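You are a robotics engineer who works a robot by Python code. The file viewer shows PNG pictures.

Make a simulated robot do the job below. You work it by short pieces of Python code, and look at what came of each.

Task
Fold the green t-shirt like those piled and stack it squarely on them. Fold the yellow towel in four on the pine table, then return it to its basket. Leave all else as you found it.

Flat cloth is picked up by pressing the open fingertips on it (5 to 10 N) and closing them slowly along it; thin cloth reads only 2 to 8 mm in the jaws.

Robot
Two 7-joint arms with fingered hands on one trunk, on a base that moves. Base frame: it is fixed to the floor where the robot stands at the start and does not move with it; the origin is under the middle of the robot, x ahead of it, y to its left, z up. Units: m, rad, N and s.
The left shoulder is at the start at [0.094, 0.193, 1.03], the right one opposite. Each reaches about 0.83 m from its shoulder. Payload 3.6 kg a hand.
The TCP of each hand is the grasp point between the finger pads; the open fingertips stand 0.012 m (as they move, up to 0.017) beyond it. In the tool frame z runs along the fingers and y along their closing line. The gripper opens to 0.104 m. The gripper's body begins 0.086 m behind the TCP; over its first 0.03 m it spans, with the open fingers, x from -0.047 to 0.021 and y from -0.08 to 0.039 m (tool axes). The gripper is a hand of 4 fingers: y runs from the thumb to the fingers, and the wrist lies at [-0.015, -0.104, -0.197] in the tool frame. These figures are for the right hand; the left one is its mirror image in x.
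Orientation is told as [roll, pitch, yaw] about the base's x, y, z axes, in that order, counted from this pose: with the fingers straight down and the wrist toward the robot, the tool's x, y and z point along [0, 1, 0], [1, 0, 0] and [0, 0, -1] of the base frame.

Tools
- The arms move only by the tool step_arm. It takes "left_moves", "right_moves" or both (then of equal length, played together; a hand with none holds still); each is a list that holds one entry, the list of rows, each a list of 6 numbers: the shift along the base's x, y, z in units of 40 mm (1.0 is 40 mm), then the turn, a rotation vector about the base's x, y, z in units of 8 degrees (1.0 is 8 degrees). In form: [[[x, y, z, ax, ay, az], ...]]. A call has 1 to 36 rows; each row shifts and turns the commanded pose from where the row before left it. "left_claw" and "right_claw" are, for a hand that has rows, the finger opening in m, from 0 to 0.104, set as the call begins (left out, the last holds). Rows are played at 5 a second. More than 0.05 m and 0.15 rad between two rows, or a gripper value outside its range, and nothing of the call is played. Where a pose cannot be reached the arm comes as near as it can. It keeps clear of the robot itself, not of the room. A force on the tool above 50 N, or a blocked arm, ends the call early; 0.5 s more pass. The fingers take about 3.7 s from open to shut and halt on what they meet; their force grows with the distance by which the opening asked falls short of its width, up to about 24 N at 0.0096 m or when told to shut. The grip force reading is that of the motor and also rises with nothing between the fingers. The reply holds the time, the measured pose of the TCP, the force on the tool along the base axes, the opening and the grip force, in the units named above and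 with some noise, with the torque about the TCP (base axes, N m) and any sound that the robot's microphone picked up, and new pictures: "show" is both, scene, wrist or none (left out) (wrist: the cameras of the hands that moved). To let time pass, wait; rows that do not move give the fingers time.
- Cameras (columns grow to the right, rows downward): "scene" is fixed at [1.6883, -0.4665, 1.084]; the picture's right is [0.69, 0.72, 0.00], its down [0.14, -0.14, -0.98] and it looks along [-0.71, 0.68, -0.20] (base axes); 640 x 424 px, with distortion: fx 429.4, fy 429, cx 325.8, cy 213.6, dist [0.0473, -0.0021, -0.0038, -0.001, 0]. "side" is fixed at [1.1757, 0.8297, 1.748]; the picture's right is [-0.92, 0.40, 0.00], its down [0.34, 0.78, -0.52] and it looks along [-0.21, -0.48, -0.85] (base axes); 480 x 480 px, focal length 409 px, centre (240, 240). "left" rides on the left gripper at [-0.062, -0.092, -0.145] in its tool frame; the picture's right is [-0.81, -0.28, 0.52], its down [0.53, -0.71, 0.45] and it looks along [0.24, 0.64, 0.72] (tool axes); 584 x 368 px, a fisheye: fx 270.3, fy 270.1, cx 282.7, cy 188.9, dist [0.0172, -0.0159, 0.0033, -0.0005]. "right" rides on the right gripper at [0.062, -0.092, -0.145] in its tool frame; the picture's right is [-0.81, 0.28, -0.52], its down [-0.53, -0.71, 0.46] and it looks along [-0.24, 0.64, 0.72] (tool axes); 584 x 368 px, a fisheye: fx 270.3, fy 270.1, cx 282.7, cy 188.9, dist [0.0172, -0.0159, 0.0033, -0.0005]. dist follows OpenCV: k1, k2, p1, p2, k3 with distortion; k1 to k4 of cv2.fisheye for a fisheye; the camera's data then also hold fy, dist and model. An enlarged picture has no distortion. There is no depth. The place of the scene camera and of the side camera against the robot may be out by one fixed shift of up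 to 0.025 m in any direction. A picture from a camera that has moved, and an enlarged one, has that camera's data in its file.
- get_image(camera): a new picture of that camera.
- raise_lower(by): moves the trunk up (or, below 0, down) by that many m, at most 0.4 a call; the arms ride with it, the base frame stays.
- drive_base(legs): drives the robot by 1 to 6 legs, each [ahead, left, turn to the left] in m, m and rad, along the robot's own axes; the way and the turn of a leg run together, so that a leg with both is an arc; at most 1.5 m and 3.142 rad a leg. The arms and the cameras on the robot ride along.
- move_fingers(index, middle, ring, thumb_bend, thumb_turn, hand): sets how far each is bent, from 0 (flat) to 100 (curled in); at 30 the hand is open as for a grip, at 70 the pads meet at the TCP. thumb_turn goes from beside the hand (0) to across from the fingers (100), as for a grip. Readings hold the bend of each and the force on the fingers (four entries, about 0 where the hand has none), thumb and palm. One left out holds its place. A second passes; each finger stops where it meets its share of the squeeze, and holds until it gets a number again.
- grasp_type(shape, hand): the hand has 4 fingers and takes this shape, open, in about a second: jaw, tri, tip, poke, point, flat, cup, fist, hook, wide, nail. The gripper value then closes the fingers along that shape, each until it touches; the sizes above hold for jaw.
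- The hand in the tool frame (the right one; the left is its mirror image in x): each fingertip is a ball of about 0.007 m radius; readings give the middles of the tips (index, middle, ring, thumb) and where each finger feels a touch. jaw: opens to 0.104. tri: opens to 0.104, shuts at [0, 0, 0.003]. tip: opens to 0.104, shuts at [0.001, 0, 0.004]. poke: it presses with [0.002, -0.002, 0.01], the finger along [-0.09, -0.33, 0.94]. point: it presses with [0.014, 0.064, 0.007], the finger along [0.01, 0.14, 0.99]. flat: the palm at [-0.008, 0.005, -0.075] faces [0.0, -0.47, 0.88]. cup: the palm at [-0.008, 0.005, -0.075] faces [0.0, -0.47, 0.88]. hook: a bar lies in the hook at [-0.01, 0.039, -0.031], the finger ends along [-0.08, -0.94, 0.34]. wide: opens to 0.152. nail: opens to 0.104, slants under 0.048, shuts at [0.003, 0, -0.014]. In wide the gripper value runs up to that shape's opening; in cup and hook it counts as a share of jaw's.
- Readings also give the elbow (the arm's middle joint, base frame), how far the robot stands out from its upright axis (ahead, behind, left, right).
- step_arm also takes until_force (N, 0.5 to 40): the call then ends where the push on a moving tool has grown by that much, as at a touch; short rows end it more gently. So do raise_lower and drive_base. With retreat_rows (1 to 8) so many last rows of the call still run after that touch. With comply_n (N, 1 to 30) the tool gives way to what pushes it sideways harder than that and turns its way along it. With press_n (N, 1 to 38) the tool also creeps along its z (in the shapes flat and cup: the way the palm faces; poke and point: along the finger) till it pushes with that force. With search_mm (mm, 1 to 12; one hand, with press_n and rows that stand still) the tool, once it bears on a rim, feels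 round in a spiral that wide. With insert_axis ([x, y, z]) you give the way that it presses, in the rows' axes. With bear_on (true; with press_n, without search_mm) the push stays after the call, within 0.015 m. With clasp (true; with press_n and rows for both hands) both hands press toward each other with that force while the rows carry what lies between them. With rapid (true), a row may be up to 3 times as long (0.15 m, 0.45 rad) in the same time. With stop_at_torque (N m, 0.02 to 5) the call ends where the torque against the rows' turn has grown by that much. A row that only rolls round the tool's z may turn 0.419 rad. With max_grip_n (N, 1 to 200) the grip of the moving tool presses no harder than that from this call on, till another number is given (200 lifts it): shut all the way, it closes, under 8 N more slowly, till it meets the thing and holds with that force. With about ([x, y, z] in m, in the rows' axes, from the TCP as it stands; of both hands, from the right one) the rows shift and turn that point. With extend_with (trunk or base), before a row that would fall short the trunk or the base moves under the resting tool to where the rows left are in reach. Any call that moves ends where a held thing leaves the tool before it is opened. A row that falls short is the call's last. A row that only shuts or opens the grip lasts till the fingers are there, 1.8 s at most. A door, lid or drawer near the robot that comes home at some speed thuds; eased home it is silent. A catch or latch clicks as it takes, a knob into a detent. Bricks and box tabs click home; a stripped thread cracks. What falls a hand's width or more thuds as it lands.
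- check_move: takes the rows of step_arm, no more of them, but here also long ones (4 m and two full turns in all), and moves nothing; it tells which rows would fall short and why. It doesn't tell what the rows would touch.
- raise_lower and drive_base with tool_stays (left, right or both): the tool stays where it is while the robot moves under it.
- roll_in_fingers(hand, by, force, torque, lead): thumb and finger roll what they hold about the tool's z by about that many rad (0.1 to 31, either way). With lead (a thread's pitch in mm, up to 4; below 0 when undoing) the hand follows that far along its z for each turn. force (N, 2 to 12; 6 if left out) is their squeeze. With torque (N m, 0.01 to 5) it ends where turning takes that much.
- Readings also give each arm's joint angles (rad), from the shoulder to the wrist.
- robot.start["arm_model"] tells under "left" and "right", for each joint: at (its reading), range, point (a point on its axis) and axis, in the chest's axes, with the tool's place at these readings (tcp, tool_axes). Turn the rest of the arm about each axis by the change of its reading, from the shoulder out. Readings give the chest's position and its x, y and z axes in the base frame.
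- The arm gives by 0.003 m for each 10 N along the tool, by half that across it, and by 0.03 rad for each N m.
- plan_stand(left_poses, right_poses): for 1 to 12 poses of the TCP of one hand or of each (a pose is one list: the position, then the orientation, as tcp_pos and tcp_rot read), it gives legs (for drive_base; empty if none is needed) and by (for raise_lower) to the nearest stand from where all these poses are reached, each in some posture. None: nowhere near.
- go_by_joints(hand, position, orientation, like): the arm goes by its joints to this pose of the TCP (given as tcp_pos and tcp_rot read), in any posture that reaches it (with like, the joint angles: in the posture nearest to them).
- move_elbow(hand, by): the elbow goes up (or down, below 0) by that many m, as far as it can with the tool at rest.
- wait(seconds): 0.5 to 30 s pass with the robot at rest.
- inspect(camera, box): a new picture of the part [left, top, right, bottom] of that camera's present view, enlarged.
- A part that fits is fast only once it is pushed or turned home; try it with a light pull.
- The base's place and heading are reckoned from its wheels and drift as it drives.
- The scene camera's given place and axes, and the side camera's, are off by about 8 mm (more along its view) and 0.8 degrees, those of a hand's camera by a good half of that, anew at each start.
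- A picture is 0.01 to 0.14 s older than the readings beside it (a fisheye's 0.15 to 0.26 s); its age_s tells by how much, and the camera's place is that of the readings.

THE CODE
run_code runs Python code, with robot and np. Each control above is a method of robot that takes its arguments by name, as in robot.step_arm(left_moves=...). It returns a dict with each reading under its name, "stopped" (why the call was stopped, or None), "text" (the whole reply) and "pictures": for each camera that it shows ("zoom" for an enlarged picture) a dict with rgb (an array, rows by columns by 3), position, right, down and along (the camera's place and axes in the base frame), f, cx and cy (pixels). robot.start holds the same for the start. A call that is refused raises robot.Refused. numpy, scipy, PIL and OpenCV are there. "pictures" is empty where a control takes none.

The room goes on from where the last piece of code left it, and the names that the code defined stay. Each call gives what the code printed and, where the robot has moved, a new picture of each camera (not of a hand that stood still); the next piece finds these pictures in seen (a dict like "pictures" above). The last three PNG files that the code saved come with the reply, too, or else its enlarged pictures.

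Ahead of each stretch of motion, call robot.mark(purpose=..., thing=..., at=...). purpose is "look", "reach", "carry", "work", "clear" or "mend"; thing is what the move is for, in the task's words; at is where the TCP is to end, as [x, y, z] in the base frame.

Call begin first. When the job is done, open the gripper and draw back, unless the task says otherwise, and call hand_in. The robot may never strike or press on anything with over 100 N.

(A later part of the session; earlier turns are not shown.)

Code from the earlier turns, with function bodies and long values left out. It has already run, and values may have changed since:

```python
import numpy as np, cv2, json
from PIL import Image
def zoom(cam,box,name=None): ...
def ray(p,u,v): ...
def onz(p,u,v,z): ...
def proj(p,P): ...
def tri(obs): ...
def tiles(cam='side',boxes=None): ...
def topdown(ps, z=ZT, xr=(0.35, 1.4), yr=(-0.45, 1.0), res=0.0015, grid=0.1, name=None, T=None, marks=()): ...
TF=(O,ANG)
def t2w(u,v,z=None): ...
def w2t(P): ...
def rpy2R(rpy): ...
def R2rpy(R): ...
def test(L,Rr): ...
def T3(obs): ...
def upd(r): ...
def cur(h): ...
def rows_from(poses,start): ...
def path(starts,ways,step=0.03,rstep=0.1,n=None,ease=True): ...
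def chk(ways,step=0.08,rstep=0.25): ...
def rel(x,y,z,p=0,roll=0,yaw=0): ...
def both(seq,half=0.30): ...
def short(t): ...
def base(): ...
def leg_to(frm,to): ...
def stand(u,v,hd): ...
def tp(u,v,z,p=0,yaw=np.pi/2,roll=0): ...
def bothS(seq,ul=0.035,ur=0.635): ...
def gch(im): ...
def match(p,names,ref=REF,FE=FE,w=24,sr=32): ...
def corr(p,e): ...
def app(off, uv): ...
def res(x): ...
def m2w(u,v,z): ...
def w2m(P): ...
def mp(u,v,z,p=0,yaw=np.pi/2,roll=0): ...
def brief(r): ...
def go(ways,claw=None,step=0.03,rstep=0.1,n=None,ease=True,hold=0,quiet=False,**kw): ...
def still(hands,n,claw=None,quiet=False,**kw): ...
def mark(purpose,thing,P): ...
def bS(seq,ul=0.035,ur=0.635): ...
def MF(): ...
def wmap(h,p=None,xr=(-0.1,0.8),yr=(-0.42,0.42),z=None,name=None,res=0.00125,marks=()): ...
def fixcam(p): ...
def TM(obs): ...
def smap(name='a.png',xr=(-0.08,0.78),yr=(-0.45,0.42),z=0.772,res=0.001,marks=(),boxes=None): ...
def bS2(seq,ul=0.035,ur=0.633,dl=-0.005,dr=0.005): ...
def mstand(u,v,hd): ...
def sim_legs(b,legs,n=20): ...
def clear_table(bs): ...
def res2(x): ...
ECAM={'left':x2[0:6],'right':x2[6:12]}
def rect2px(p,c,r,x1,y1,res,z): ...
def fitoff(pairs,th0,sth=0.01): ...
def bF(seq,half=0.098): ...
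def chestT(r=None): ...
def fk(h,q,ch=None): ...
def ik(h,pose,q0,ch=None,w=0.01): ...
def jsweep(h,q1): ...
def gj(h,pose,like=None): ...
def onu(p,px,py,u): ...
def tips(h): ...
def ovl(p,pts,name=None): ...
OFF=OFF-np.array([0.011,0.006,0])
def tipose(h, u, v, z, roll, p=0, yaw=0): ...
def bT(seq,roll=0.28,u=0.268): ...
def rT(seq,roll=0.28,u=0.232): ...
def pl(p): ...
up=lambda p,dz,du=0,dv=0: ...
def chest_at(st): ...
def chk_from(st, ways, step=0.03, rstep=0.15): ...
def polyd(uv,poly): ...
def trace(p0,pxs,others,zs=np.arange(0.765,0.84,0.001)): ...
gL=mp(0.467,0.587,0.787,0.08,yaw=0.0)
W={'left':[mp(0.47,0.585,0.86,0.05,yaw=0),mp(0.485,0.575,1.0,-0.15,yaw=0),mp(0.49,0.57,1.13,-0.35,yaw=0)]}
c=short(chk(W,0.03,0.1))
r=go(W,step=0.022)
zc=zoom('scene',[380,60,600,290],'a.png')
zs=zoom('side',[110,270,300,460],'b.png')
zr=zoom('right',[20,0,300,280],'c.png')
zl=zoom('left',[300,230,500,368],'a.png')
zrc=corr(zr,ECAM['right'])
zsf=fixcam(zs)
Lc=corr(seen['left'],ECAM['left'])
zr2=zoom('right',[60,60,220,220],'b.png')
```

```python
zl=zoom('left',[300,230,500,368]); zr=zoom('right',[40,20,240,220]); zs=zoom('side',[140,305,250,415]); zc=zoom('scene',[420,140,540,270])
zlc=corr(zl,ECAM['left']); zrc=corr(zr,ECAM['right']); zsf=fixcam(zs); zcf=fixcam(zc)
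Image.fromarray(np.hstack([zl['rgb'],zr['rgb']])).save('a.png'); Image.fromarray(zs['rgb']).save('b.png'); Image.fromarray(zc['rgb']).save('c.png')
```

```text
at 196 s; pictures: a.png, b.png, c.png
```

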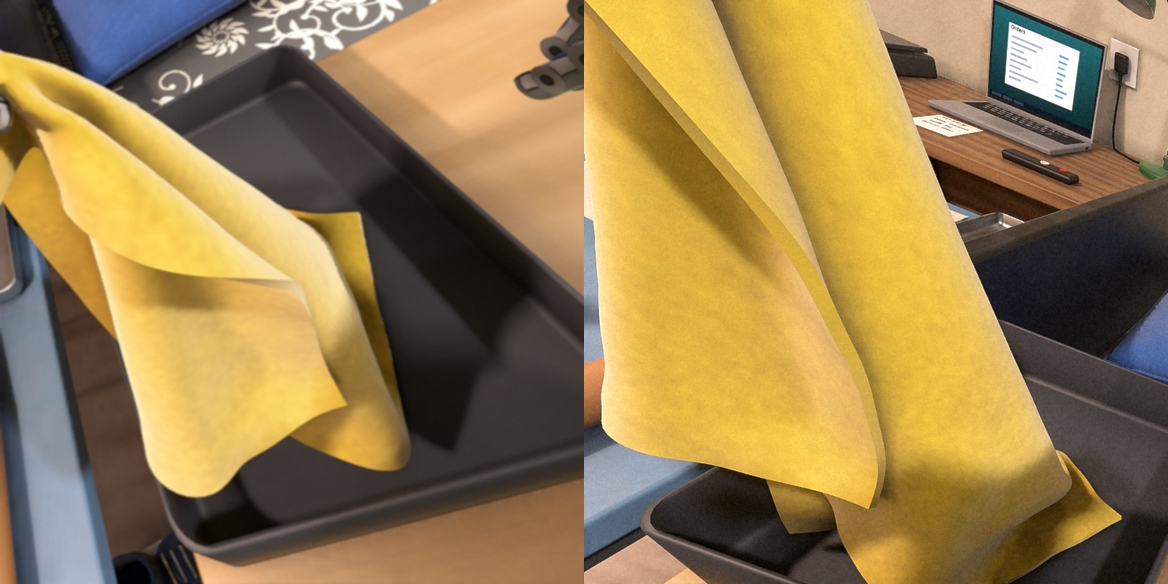

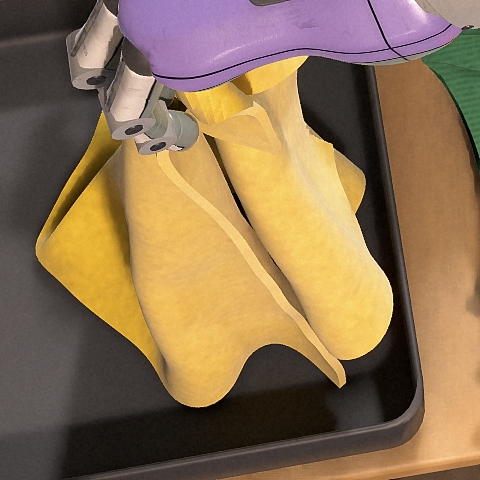

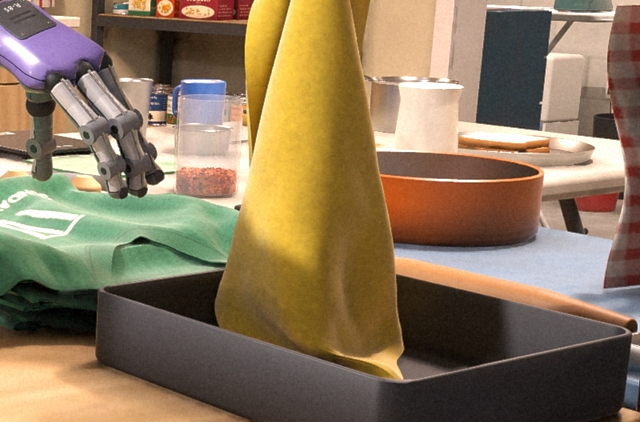

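```python
print('A',TM([(zlc,346,405),(zrc,290,508)]),TM([(zlc,346,405),(zrc,290,508),(zsf,345,192)]))
print('C',TM([(zsf,342,387),(zrc,206,533)]),'D',TM([(zlc,360,212),(zrc,537,519)]))
zz=np.arange(0.77,1.1,0.001)
ABr=[(290,508),(296,450),(283,385),(258,335),(235,295),(210,255),(160,185),(100,105),(40,35),(10,0)]
trace(zlc,[(335,385),(322,355),(315,325),(303,292),(270,280),(200,277),(140,262)],[(zrc,ABr)],zz)
ADr=[(290,508),(240,492),(180,478),(120,463),(60,452),(25,440)]
trace(zlc,[(320,413),(290,435),(260,453),(240,470),(220,490),(190,497)],[(zrc,ADr)],zz)
# bottom edge of the cone behind
trace(zlc,[(410,450),(390,470),(350,464),(310,447)],[(zsf,[(335,150),(355,168),(366,185),(363,200),(355,212)]),(zcf,[(217,315),(222,330),(260,342)])],zz)
```

```text
A (array([0.4443, 0.5251, 0.8715]), [0.0023, 0.0023]) (array([0.4471, 0.5376, 0.851 ]), [0.0109, 0.0086, 0.0137])
C (array([0.4561, 0.6252, 0.7729]), [0.0018, 0.0018]) D (array([0.5678, 0.4452, 0.7674]), [0.0004, 0.0004])
(335, 385) [(array([0.449, 0.525, 0.876]), np.float64(0.4))]
(322, 355) [(array([0.456, 0.522, 0.897]), np.float64(0.1))]
(315, 325) [(array([0.458, 0.517, 0.928]), np.float64(0.4))]
(303, 292) [(array([0.453, 0.513, 0.978]), np.float64(0.2))]
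(270, 280) [(array([0.455, 0.521, 0.993]), np.float64(0.2))]
(200, 277) [(array([0.479, 0.551, 0.961]), np.float64(0.2))]
(140, 262) [(array([0.489, 0.573, 0.977]), np.float64(0.1))]
(320, 413) [(array([0.439, 0.538, 0.884]), np.float64(0.1))]
(290, 435) [(array([0.434, 0.555, 0.888]), np.float64(0.1))]
(260, 453) [(array([0.43 , 0.572, 0.89 ]), np.float64(0.3))]
(240, 470) [(array([0.426, 0.584, 0.892]), np.float64(0.2))]
(220, 490) [(array([0.42 , 0.595, 0.9  ]), np.float64(1.1))]
(190, 497) [(array([0.423, 0.615, 0.883]), np.float64(9.6))]
(410, 450) [(array([0.438, 0.512, 0.784]), np.float64(0.0)), (array([0.438, 0.512, 0.782]), np.float64(3.7))]
(390, 470) [(array([0.43 , 0.527, 0.795]), np.float64(0.1)), (array([0.434, 0.528, 0.77 ]), np.float64(3.0))]
(350, 464) [(array([0.429, 0.541, 0.834]), np.float64(0.0)), (array([0.441, 0.546, 0.77 ]), np.float64(12.5))]
(310, 447) [(array([0.431, 0.551, 0.875]), np.float64(0.1)), (array([0.452, 0.563, 0.77 ]), np.float64(20.0))]
at 196 s; pictures: none, as the robot has not moved
```

```python
W={'left':[mp(0.44,0.57,1.133,-0.35,yaw=0),mp(0.39,0.57,1.135,-0.35,yaw=0)],'right':[mp(0.40,0.385,0.935,-0.05,yaw=0,roll=0.75),mp(0.345,0.42,0.93,0,yaw=0,roll=1.2)]}
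W2={'left':W['left']+[W['left'][-1]],'right':W['right']+[mp(0.35,0.55,0.90,0,yaw=0,roll=1.2)]}
c=short(chk(W2,0.03,0.1)); print(c); assert c.startswith('every')
mark('reach','yellow towel',m2w(0.35,0.55,0.90))
r=go(W,claw={'right':0.045},step=0.012,rstep=0.07,hold=2)
zl=zoom('left',[300,230,500,368]); zr=zoom('right',[100,60,340,300]); zs=zoom('side',[170,280,300,410]); zc=zoom('scene',[390,130,530,270])
zlc=corr(zl,ECAM['left']); zrc=corr(zr,ECAM['right']); zsf=fixcam(zs); zcf=fixcam(zc)
Image.fromarray(np.hstack([zl['rgb'],zr['rgb']])).save('a.png'); Image.fromarray(zs['rgb']).save('b.png'); Image.fromarray(zc['rgb']).save('c.png')
```

```text
every row is in reach
t 199.4 stopped None chest [0.5646, 0.5848, 1.1741]
left M [0.3903 0.5695 1.1346] rot [0.002, -0.346, -0.271] F [-0.2, 0.4, -0.4] w 0.0 g 24.3 ff [0.1, 0.0, 0.0, 0.0, 0.0, 0.0]
right M [0.3443 0.42   0.9298] rot [1.204, -0.004, -0.272] F [1.5, -1.0, 0.1] w 0.044 g 0.0 ff [0.0, 0.1, 0.0, 0.0, 0.0, 0.0]
at 200 s; pictures: scene, right, left, side, a.png, b.png, c.png
```

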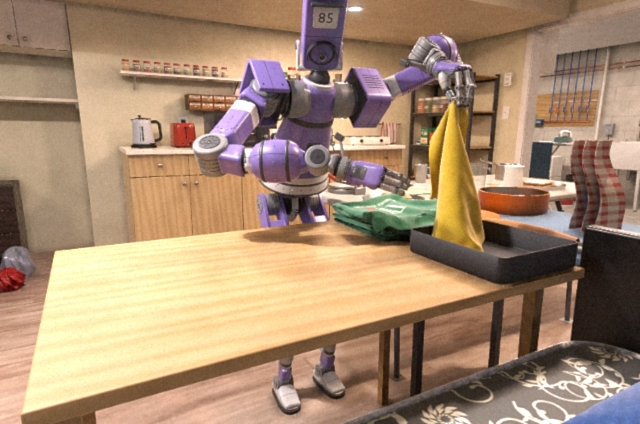

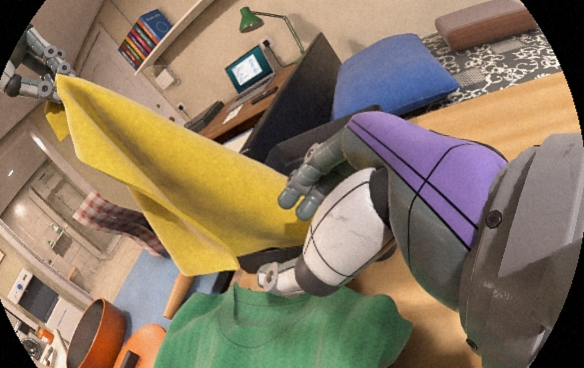

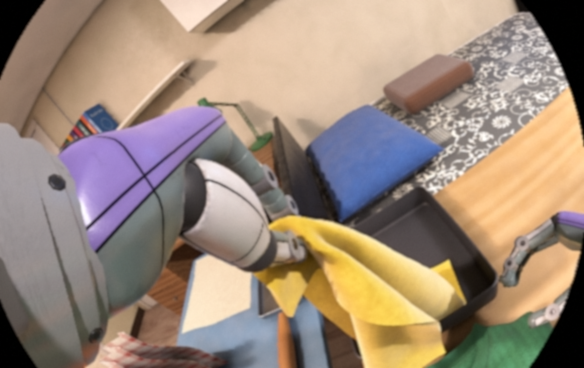

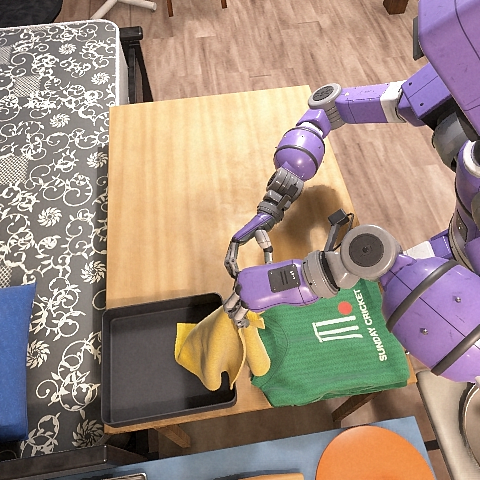

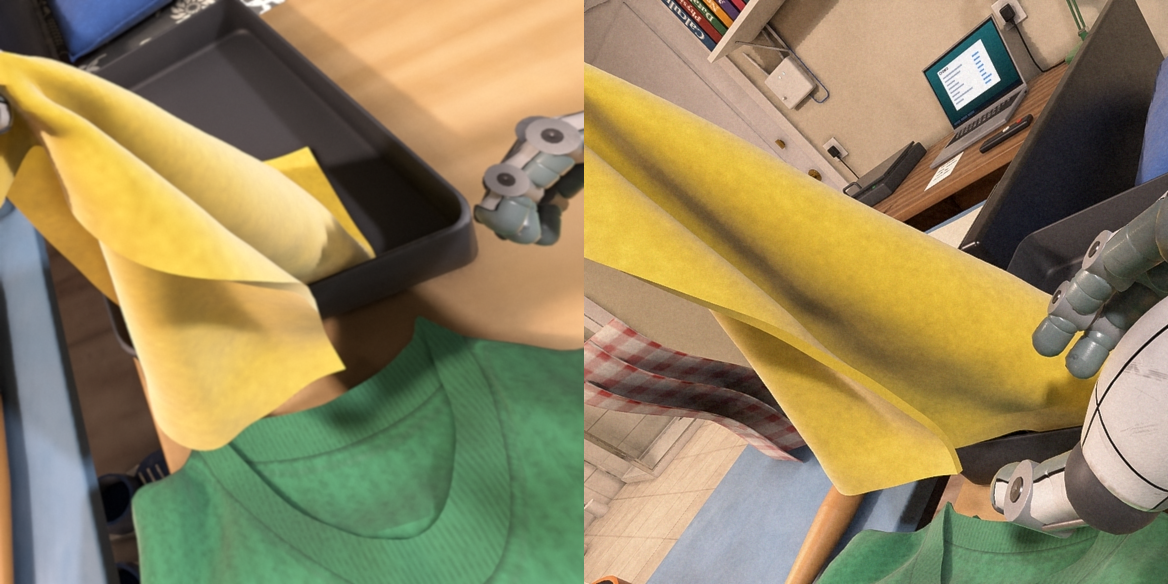

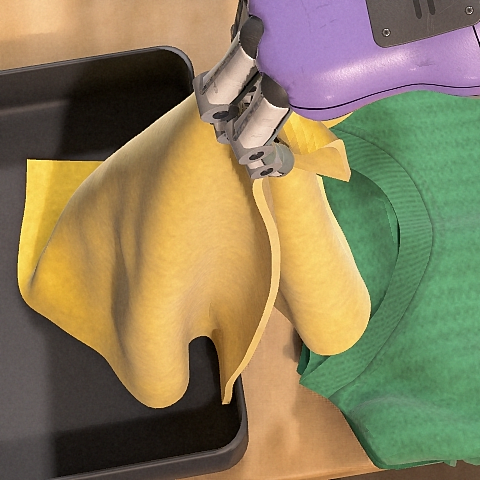

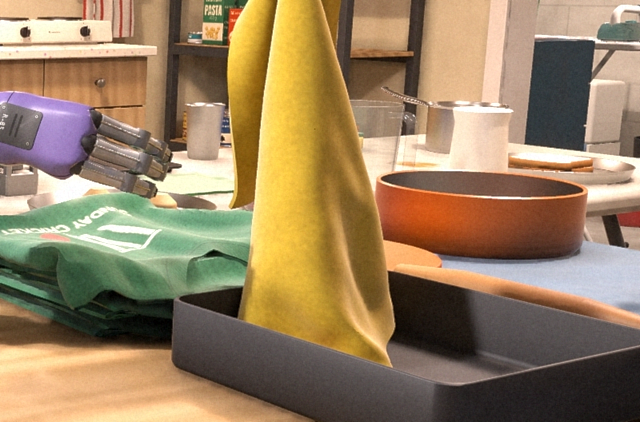

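```python
print('A',TM([(zlc,345,369),(zrc,375,473)]),TM([(zlc,345,369),(zrc,375,473),(zcf,231,208)]))
ABr=[(375,473),(370,445),(340,417),(300,387),(250,355),(200,330),(150,312),(100,295),(35,270)]
trace(zlc,[(335,350),(322,325),(316,300),(300,283)],[(zrc,ABr)],zz)
ADr=[(375,473),(340,478),(300,488),(260,495)]
trace(zlc,[(325,376),(300,393),(275,410),(250,425),(225,443)],[(zrc,ADr)],zz)
# near silhouette of the cone behind, from the scene camera, at v=0.52
def onv(p,px,py,v):
    o,d=ray(p,px,py); a=w2m(o); b=w2m(o+d)-a; return (a+b*(v-a[1])/b[1]).round(3)
print([onv(zcf,*px,0.51) for px in [(255,200),(262,120),(248,260)]])
```

```text
A (array([0.3565, 0.5158, 0.8745]), [0.0001, 0.0001]) (array([0.3579, 0.5175, 0.8732]), [0.002, 0.0006, 0.0022])
(335, 350) [(array([0.363, 0.515, 0.882]), np.float64(0.1))]
(322, 325) [(array([0.367, 0.513, 0.906]), np.float64(0.3))]
(316, 300) [(array([0.362, 0.509, 0.949]), np.float64(0.1))]
(300, 283) [(array([0.357, 0.511, 0.984]), np.float64(0.0))]
(325, 376) [(array([0.357, 0.527, 0.873]), np.float64(0.2))]
(300, 393) [(array([0.352, 0.542, 0.879]), np.float64(0.1))]
(275, 410) [(array([0.348, 0.557, 0.881]), np.float64(0.2))]
(250, 425) [(array([0.344, 0.572, 0.884]), np.float64(0.2))]
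(225, 443) [(array([0.339, 0.587, 0.889]), np.float64(0.2))]
[array([0.399, 0.51 , 0.888]), array([0.403, 0.51 , 0.96 ]), array([0.395, 0.51 , 0.831])]
at 200 s; pictures: none, as the robot has not moved
```

```python
W={'right':[mp(0.36,0.48,0.918,0,yaw=0,roll=1.2),mp(0.36,0.546,0.911,0,yaw=0,roll=1.2)]}
c=short(chk(W,0.02,0.1)); print(c); assert c.startswith('every')
r=go(W,claw=0.04,step=0.014)
zoom('left',[330,240,530,368],'a.png')
mark('work','yellow towel',W['right'][-1][0])
r=still(['right'],7,claw=0.0); print(r['right_fingertips'])
zoom('left',[330,240,530,368],'b.png'); zoom('right',[170,130,380,330],'c.png');
```

```text
every row is in reach
t 202.8 stopped None chest [0.5647, 0.5848, 1.1742]
left M [0.3904 0.5697 1.1347] rot [-0.002, -0.353, -0.269] F [-0.3, 0.3, -0.3] w 0.0 g 23.7 ff [0.0, 0.1, 0.0, 0.0, 0.1, 0.0]
right M [0.3609 0.546  0.9117] rot [1.197, 0.002, -0.271] F [1.5, -0.6, 0.3] w 0.0396 g 0.0 ff [0.0, 0.0, 0.0, 0.1, 0.0, 0.0]
t 206.5 stopped None chest [0.5647, 0.5849, 1.1742]
left M [0.3904 0.5697 1.1347] rot [-0.002, -0.353, -0.269] F [-0.3, 0.3, -0.5] w 0.0 g 23.9 ff [0.0, 0.0, 0.1, 0.1, 0.0, 0.0]
right M [0.361  0.5458 0.9118] rot [1.197, 0.002, -0.271] F [1.5, -0.6, 0.4] w 0.0 g 24.0 ff [0.1, 0.0, 0.1, 0.1, 0.2, 0.0]
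[[0.0065, 0.0045, 0.0039], [-0.0124, 0.0018, 0.0045], [-0.0266, -0.0011, -0.0004], [-0.0007, -0.0079, 0.0041]]
at 207 s; pictures: scene, right, side, a.png, b.png, c.png
```

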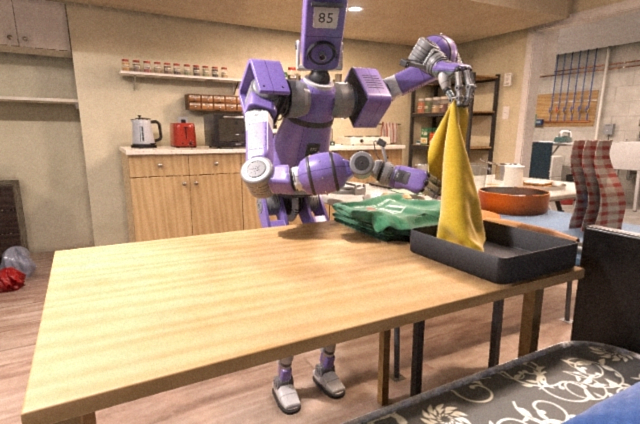

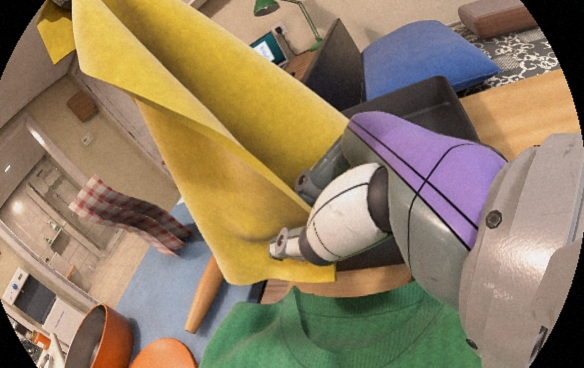

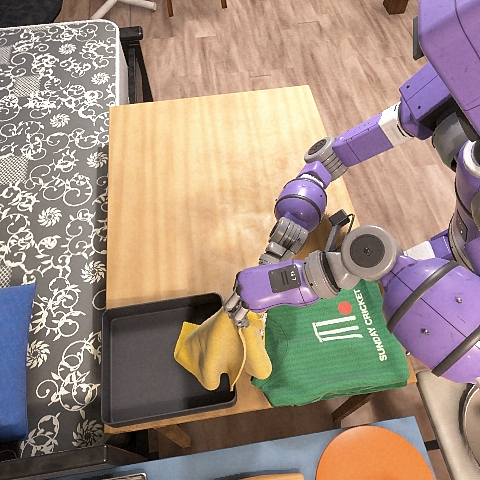

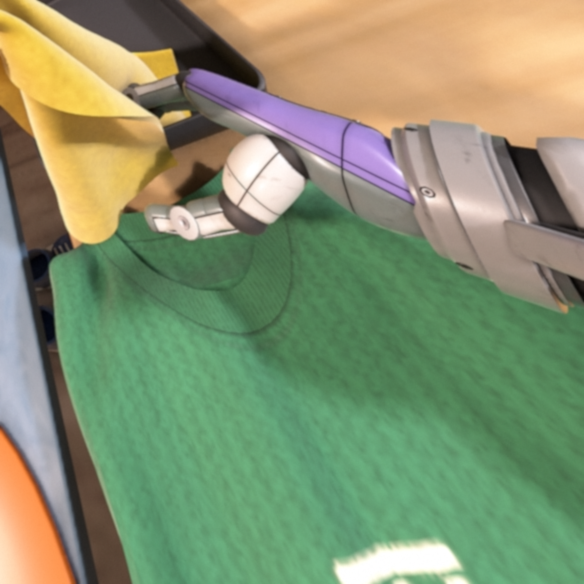

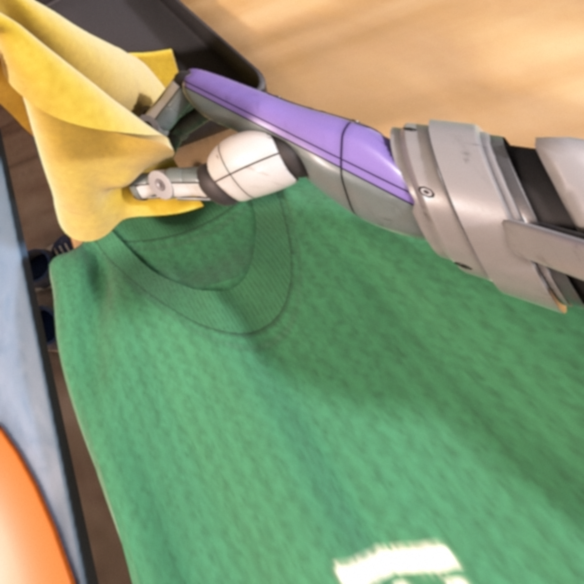

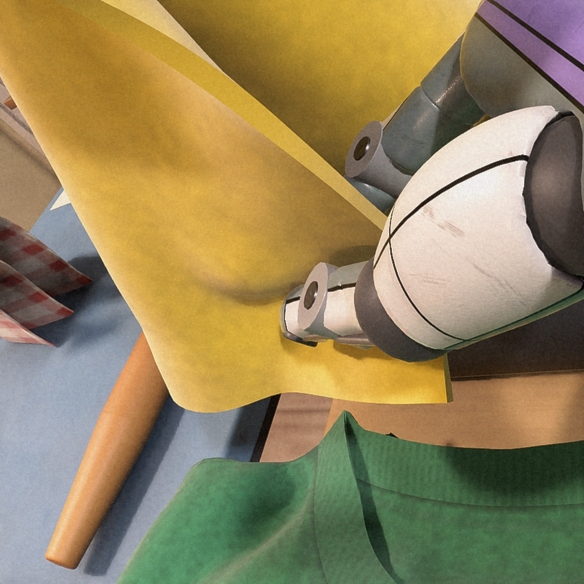

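```python
Lw=[];Rw=[]
for th,lu,lv,lz,ro,pt,rad in [(30,0.40,0.57,1.145,0.85,-0.1,0.218),(60,0.41,0.565,1.165,0.45,-0.22,0.218),(90,0.42,0.555,1.185,0.05,-0.35,0.222)]:
    t=np.deg2rad(th); Lw.append(mp(lu,lv,lz,-0.35,yaw=0)); Rw.append(mp(lu-0.02*np.cos(t),lv-rad*np.sin(t),lz-rad*np.cos(t),pt,yaw=0,roll=ro))
W={'left':Lw,'right':Rw}
c=short(chk(W,0.025,0.1)); print(c); assert c.startswith('every')
mark('carry','yellow towel',m2w(0.42,0.445,1.185))
r=go(W,step=0.02,rstep=0.08,hold=2)
zc=zoom('scene',[350,40,560,270],'a.png'); zs=zoom('side',[130,170,330,420],'b.png')
```

```text
every row is in reach
t 211.2 stopped None chest [0.5646, 0.5849, 1.1743]
left M [0.4195 0.5556 1.1849] rot [0.002, -0.344, -0.271] F [-0.3, 0.7, 0.0] w 0.0 g 24.2 ff [0.0, 0.0, 0.0, 0.0, 0.1, 0.0]
right M [0.4198 0.3334 1.1842] rot [0.052, -0.349, -0.274] F [0.9, -0.3, 0.2] w 0.0 g 24.1 ff [0.0, 0.0, 0.0, 0.1, 0.0, 0.0]
at 212 s; pictures: scene, right, left, side, a.png, b.png
```

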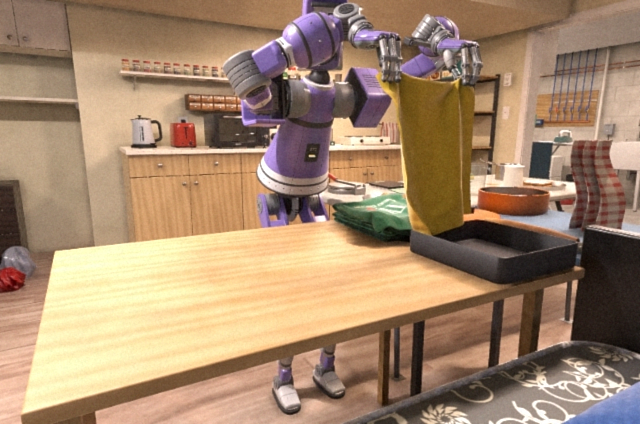

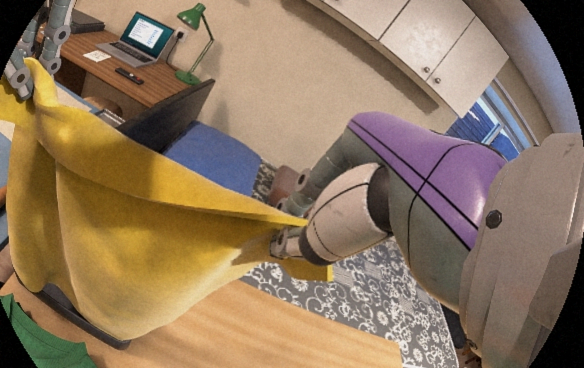

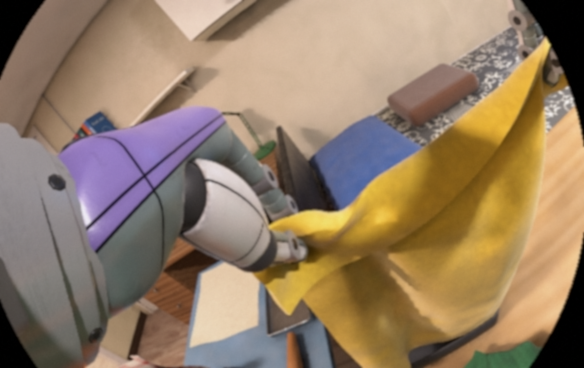

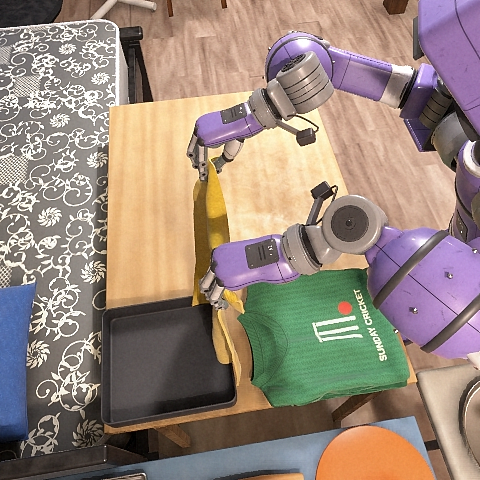

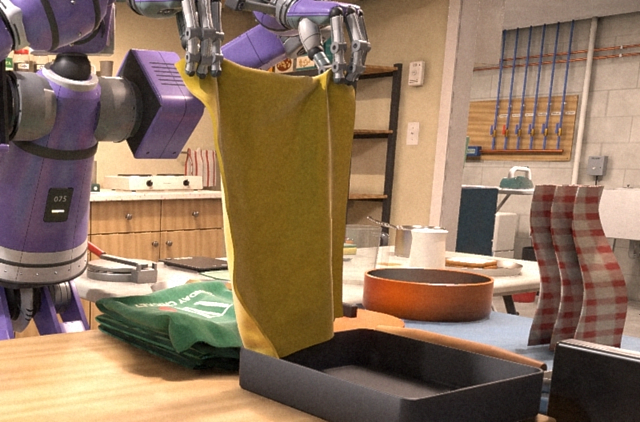

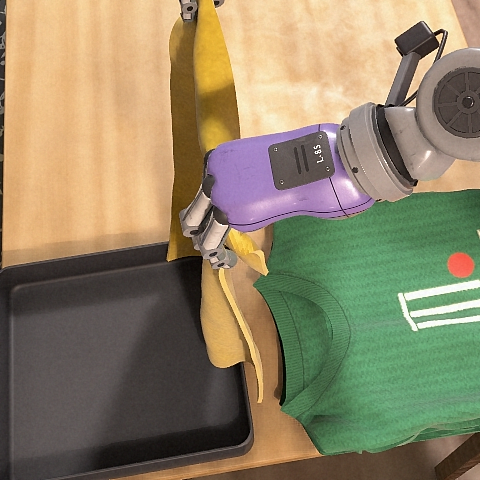

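```python
W={'left':[mp(0.43,0.535,1.215,-0.4,yaw=0)],'right':[mp(0.43,0.308,1.215,-0.4,yaw=0)]}
c=short(chk(W,0.02,0.1)); print(c); assert c.startswith('every')
mark('carry','yellow towel',m2w(0.42,0.03,1.215))
r=go(W,step=0.015,quiet=True)
r=upd(robot.drive_base(legs=[leg_to(base(),mstand(-0.21,0.0,0))])); brief(r); print(w2m(list(base()[:2])+[0]),base()[2]-TF[1]-OFF[2]); print(r['text'][-300:])
zc=zoom('scene',[150,20,400,300],'a.png'); zs=zoom('side',[110,50,330,270],'b.png')
```

```text
every row is in reach
t 218.7 stopped None chest [0.4115, 0.2178, 1.1743]
left M [0.3814 0.1435 1.2156] rot [-0.003, -0.403, -0.269] F [0.2, 0.1, -0.2] w 0.0 g 24.5 ff [0.1, 0.0, 0.0, 0.1, 0.0, 0.0]
right M [ 0.3813 -0.0831  1.2151] rot [-0.002, -0.4, -0.265] F [0.5, -0.7, 0.0] w 0.0 g 23.8 ff [0.0, 0.1, 0.1, 0.0, 0.0, 0.1]
[-0.20922189  0.00339514  0.        ] 0.0025786110485579872
]
right_elbow: [0.597, -0.19, 1.214]
trunk travel left (down, up): [-0.398, 0.138]
robot x, y, heading: [0.3589, 0.2314, -0.269]
stands out: [0.63, 0.26, 0.46, 0.42]
chest position: [0.4115, 0.2178, 1.1743]
chest axes: [[0.8476, -0.2352, -0.4756], [0.2675, 0.9636, 0.0002], [0.4582, -0.1274, 0.8796]]
at 220 s; pictures: scene, right, left, side, a.png, b.png
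```

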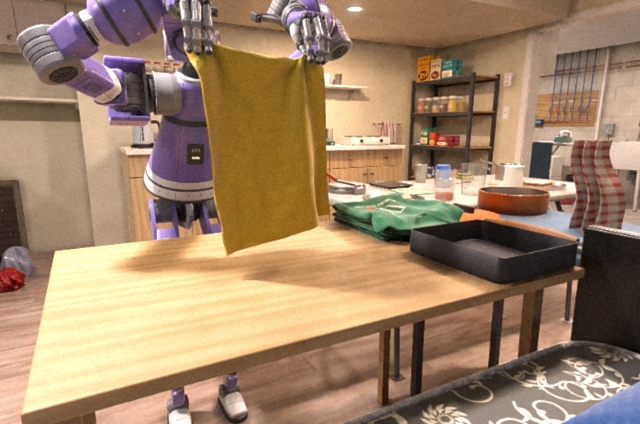

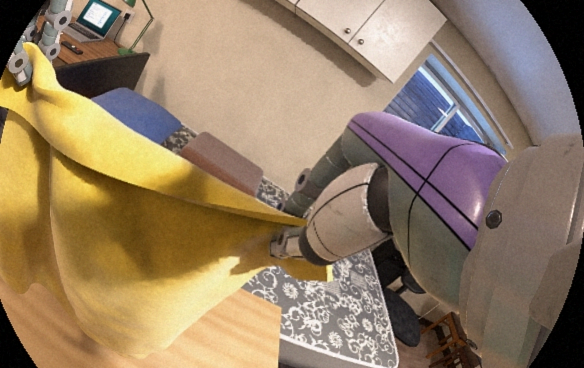

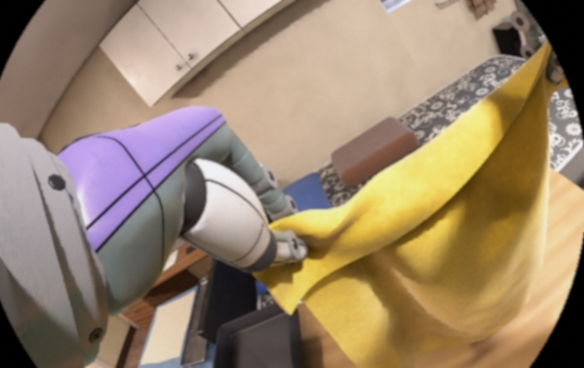

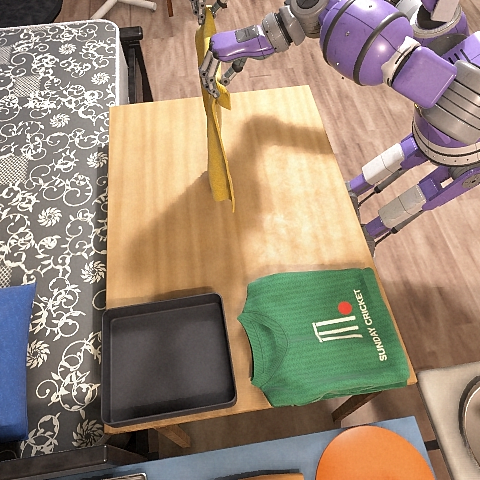

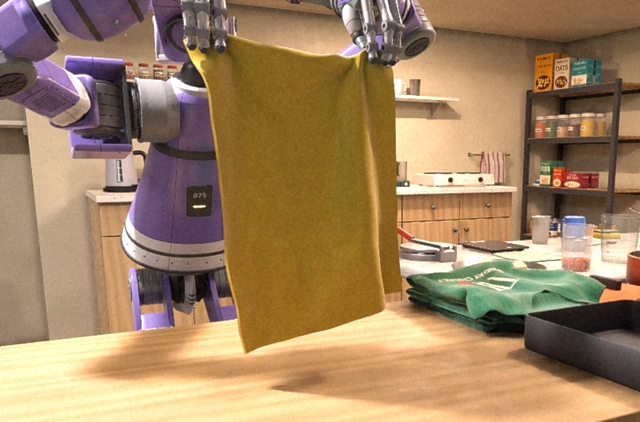

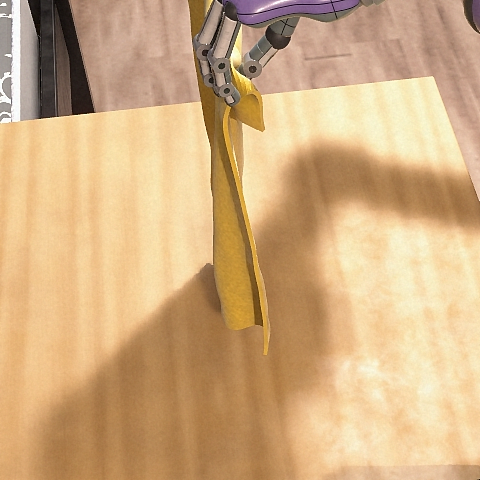

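```python
zsf=fixcam(zs); zcf=fixcam(zc)
def onum(p,px,py,u):
    o,d=ray(p,px,py); a=w2m(o); b=w2m(o+d)-a; return (a+b*(u-a[0])/b[0]).round(3)
print('C',TM([(zcf,402,300),(zsf,266,354)]),'pleat',TM([(zcf,384,310),(zsf,228,328)]))
for u in (0.39,0.42,0.45): print('D',onum(zcf,246,353,u),'A',onum(zcf,186,52,u))
pts=tips('left')+tips('right')
z1=zoom('scene',[175,10,345,90]); ovl(z1,pts,'a.png'); ovl(zs,pts,'b.png');
```

```text
C (array([0.3598, 0.1954, 0.8494]), [0.0013, 0.0013]) pleat (array([0.399 , 0.1439, 0.8453]), [0.0011, 0.0011])
D [ 0.39  -0.07   0.806] A [ 0.39  -0.127  1.205]
D [ 0.42  -0.079  0.816] A [ 0.42  -0.134  1.201]
D [ 0.45  -0.087  0.825] A [ 0.45  -0.14   1.196]
at 220 s; pictures: a.png, b.png
```

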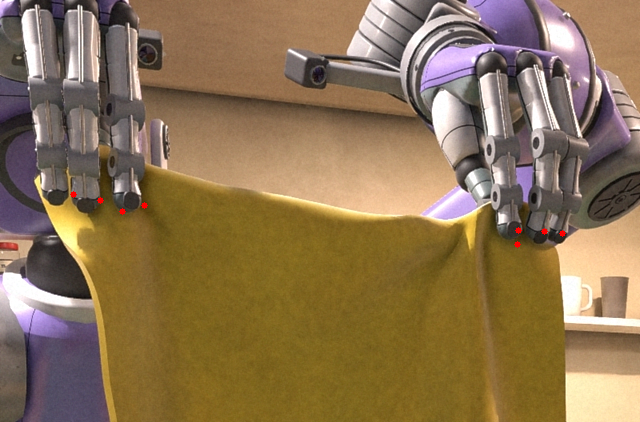

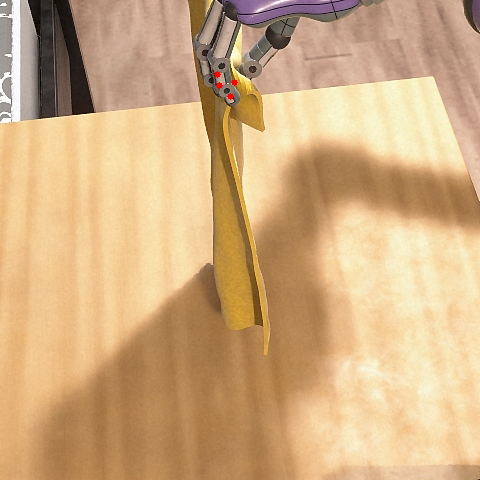

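```python
def bTw(seq,vl=0.142,vr=-0.086):
    return {'left':[mp(ul,vl,zl,p,yaw=0) for ul,zl,ur,zr,p in seq],'right':[mp(ur,vr,zr,p,yaw=0) for ul,zl,ur,zr,p in seq]}
s0=[(0.51,1.15,0.51,1.185,-0.45)]
s1=[(0.495,1.115,0.495,1.15,-0.45),(0.44,1.075,0.435,1.11,-0.45),(0.35,0.99,0.335,1.02,-0.45),(0.25,0.885,0.225,0.905,-0.45),(0.19,0.82,0.155,0.825,-0.45),(0.165,0.80,0.125,0.795,-0.45)]
s2=[(0.15,0.82,0.11,0.82,-0.25),(0.15,0.86,0.12,0.86,0.0),(0.2,0.93,0.2,0.93,0)]
print(short(chk(bTw(s0+s1+s2),0.03,0.15)))
c=short(chk(bTw(s0),0.03,0.15)); assert c.startswith('every')
mark('work','yellow towel',m2w(0.51,0.028,1.165))
r=go(bTw(s0),step=0.016,hold=2)
zc=zoom('scene',[200,40,420,310],'a.png'); zs=zoom('side',[90,70,290,270],'b.png'); print(r['left_joint angles'],r['right_joint angles'])
```

```text
left hand would fall short: row 23, 25, 26, 27, 28, 29, 30 (row 23: joint 1, 2 at its end (1 is at the shoulder); short by 0.013 m and 0.0 rad; another posture of the arm | right hand would fall short: row 19, 20, 21, 22, 23, 24, 25, 26, 27, 28, 29, 30 (row 19: joint 3, 4, 5 at its end (1 is at the shoulder); short by 0.021 m and 0.017 rad; 
t 222.6 stopped None chest [0.4114, 0.2179, 1.1745]
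left M [0.5098 0.142  1.15  ] rot [0.002, -0.449, -0.272] F [-0.4, -0.4, 0.5] w 0.0 g 23.7 ff [0.1, 0.0, 0.0, 0.0, 0.1, 0.0]
right M [ 0.5102 -0.0859  1.1841] rot [0.002, -0.447, -0.272] F [0.9, -0.2, -0.2] w 0.0 g 23.9 ff [0.0, 0.0, 0.0, 0.0, 0.0, 0.0]
[-0.639, 2.56, 1.264, 1.438, 0.986, -0.899, 1.155] [2.14, 0.431, -1.176, 1.346, -2.433, 1.269, -2.279]
at 223 s; pictures: scene, right, left, side, a.png, b.png
```

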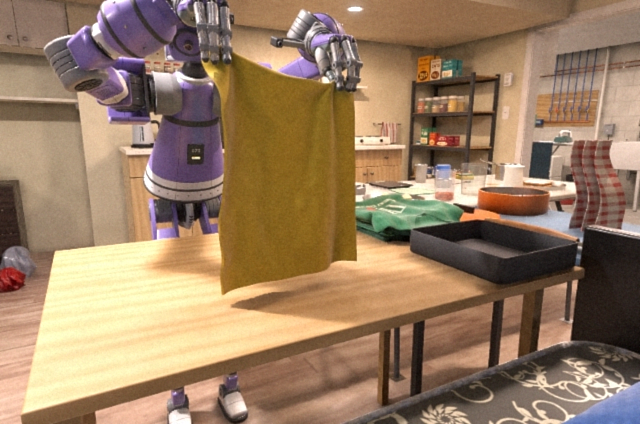

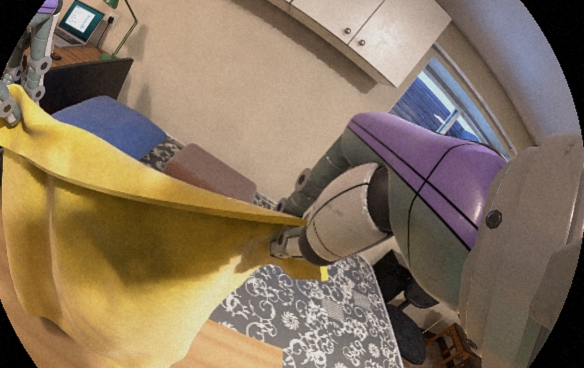

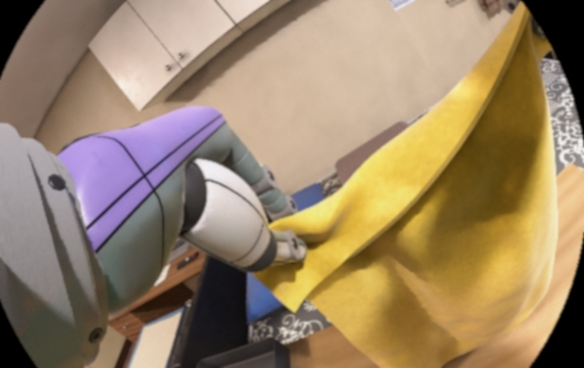

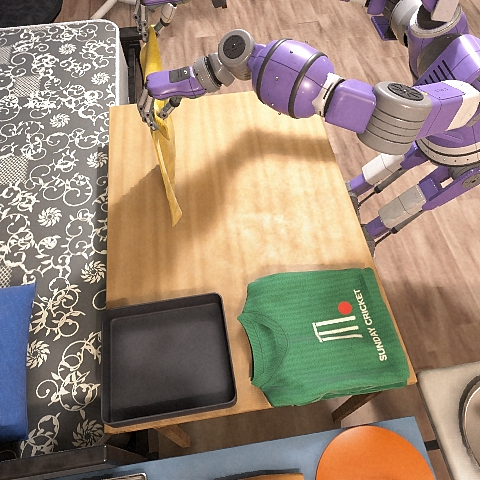

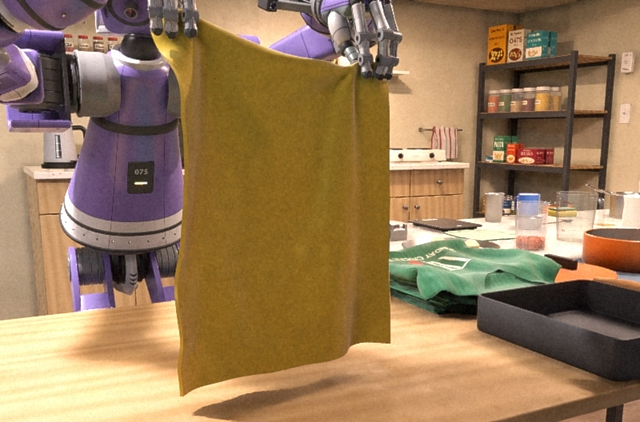

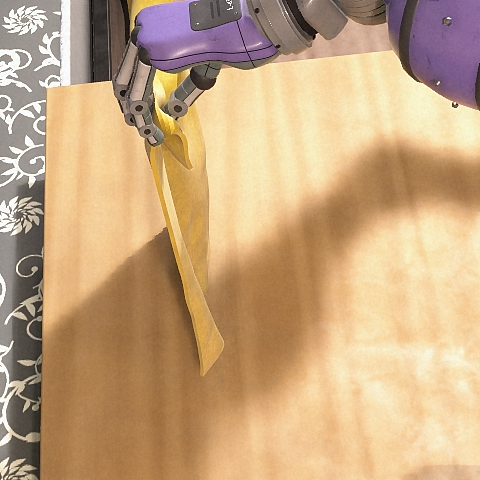

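```python
s1=[(0.495,1.118,0.495,1.153,-0.45),(0.44,1.082,0.44,1.117,-0.42),(0.37,1.027,0.37,1.062,-0.35),(0.30,0.967,0.30,1.002,-0.25),(0.258,0.932,0.258,0.967,-0.15)]
s2=[(0.30,0.895,0.31,0.925,-0.08),(0.355,0.845,0.38,0.868,0.0),(0.395,0.805,0.43,0.815,0.05),(0.405,0.79,0.445,0.79,0.1)]
c=short(chk(bTw(s1+s2),0.025,0.15)); print(c)
if c.startswith('every'):
    mark('work','yellow towel',m2w(0.258,0.028,0.95))
    r=go(bTw(s1),step=0.016,hold=1)
    smap('a.png',xr=(0.1,0.65),yr=(-0.3,0.35),z=0.773,boxes=[[130,110,310,290]]); zoom('scene',[170,120,400,320],'b.png');
```

```text
left hand would fall short: row 24 (row 24: joint 1, 2 at its end (1 is at the shoulder); short by 0.009 m and 0.017 rad; another posture of the arm reaches the last pose
at 224 s; pictures: scene, side
```

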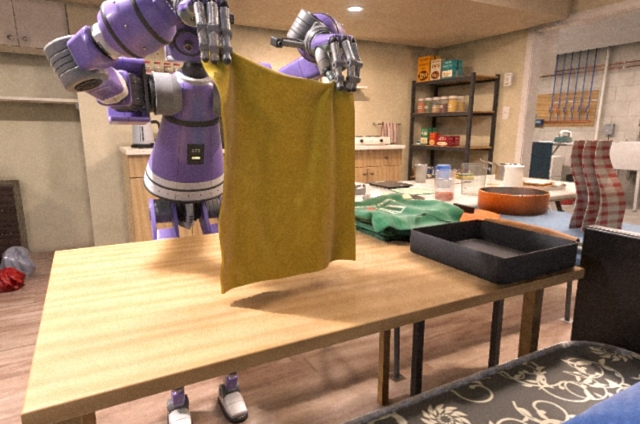

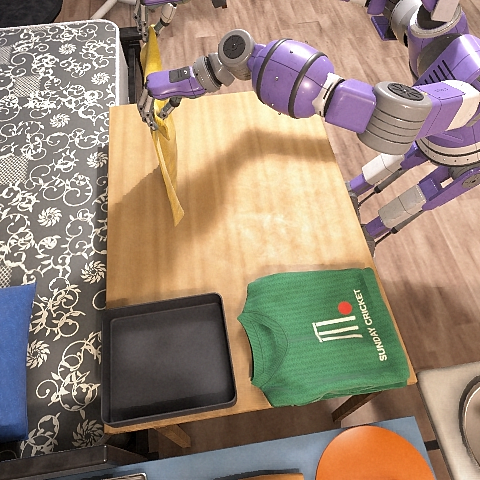

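```python
s2=[(0.30,0.895,0.31,0.925,-0.1),(0.355,0.845,0.38,0.868,-0.08),(0.395,0.805,0.43,0.815,-0.06),(0.405,0.79,0.445,0.79,-0.05)]
c=short(chk(bTw(s1+s2),0.025,0.15)); print(c)
if c.startswith('every'):
    mark('work','yellow towel',m2w(0.258,0.028,0.95))
    r=go(bTw(s1),step=0.016,hold=1)
    smap('a.png',xr=(0.1,0.65),yr=(-0.3,0.35),z=0.773,boxes=[[130,110,310,290]]); zoom('scene',[170,120,400,320],'b.png');
```

```text
every row is in reach
t 229.3 stopped None chest [0.4117, 0.2179, 1.1734]
left M [0.2586 0.1417 0.932 ] rot [-0.004, -0.147, -0.269] F [-0.3, 0.2, 0.2] w 0.0 g 23.9 ff [0.0, 0.1, 0.0, 0.0, 0.0, 0.0]
right M [ 0.2579 -0.086   0.9676] rot [0.0, -0.148, -0.27] F [0.6, -0.1, 0.5] w 0.0 g 24.3 ff [0.1, 0.1, 0.0, 0.0, 0.0, 0.0]
at 229 s; pictures: scene, right, left, side, a.png, b.png
```

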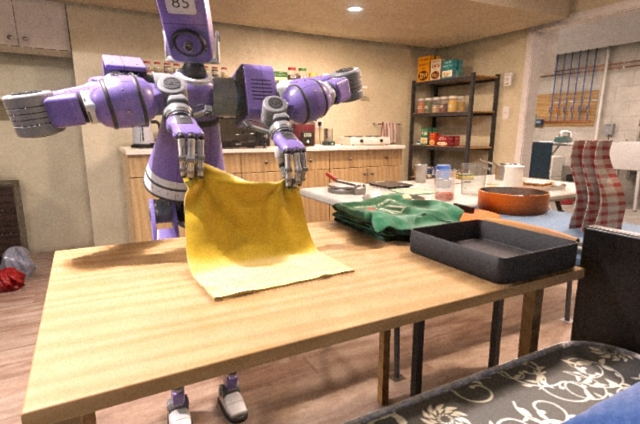

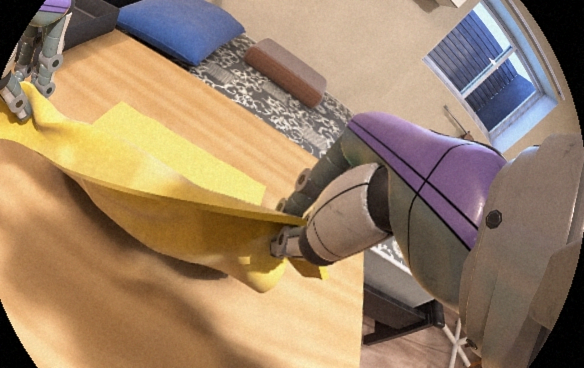

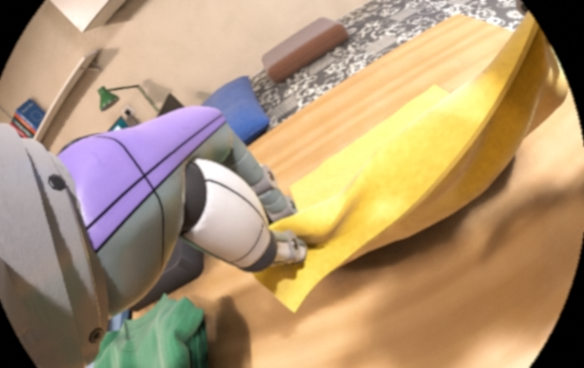

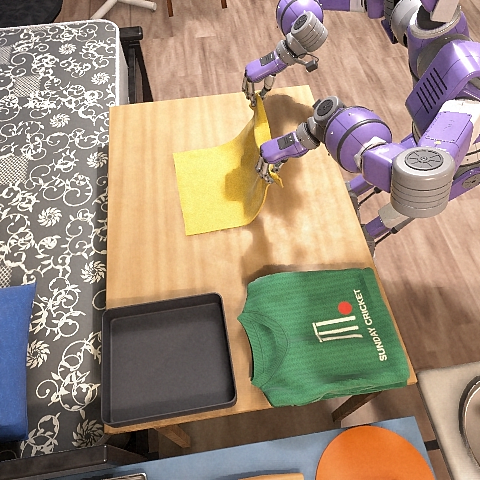

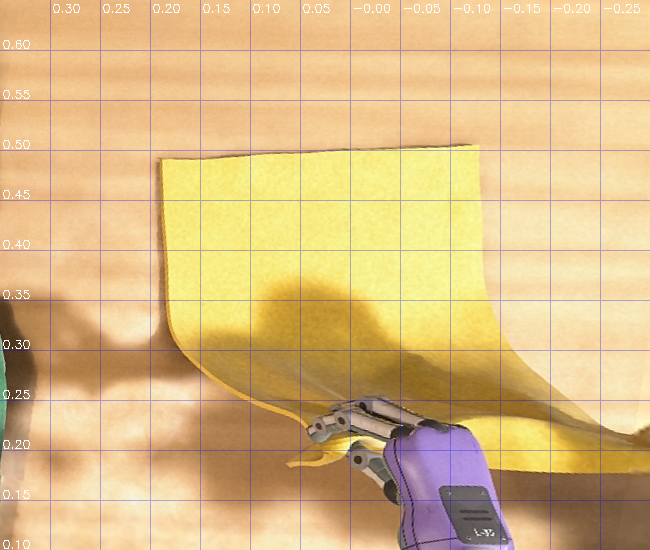

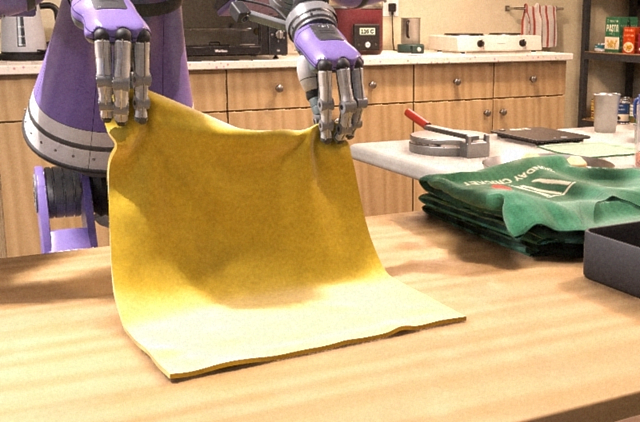

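```python
Lc=corr(seen['left'],ECAM['left']); Rc=corr(seen['right'],ECAM['right'])
print('C',w2m(onz(Rc,123,101,0.765)).round(4),w2m(onz(Lc,290,186,0.765)).round(4),'D',w2m(onz(Rc,264,187,0.765)).round(4),w2m(onz(Lc,436,85,0.765)).round(4))
zs=zoom('side',[235,130,305,200]); zs2=zoom('side',[225,65,295,135]); zc=zoom('scene',[170,135,320,215])
pts=tips('left')+tips('right')
Image.fromarray(np.hstack([ovl(zs,pts),ovl(zs2,pts)])).save('a.png'); ovl(zc,pts,'b.png')
a=zoom('left',[230,180,380,330]); b=zoom('right',[220,170,370,320]); c_=zoom('right',[0,40,110,170])
Image.fromarray(np.hstack([a['rgb'],b['rgb'],c_['rgb']])).save('c.png')
```

```text
C [0.5041 0.1882 0.765 ] [0.4998 0.1906 0.765 ] D [ 0.5183 -0.1223  0.765 ] [ 0.5163 -0.127   0.765 ]
at 229 s; pictures: a.png, b.png, c.png
```

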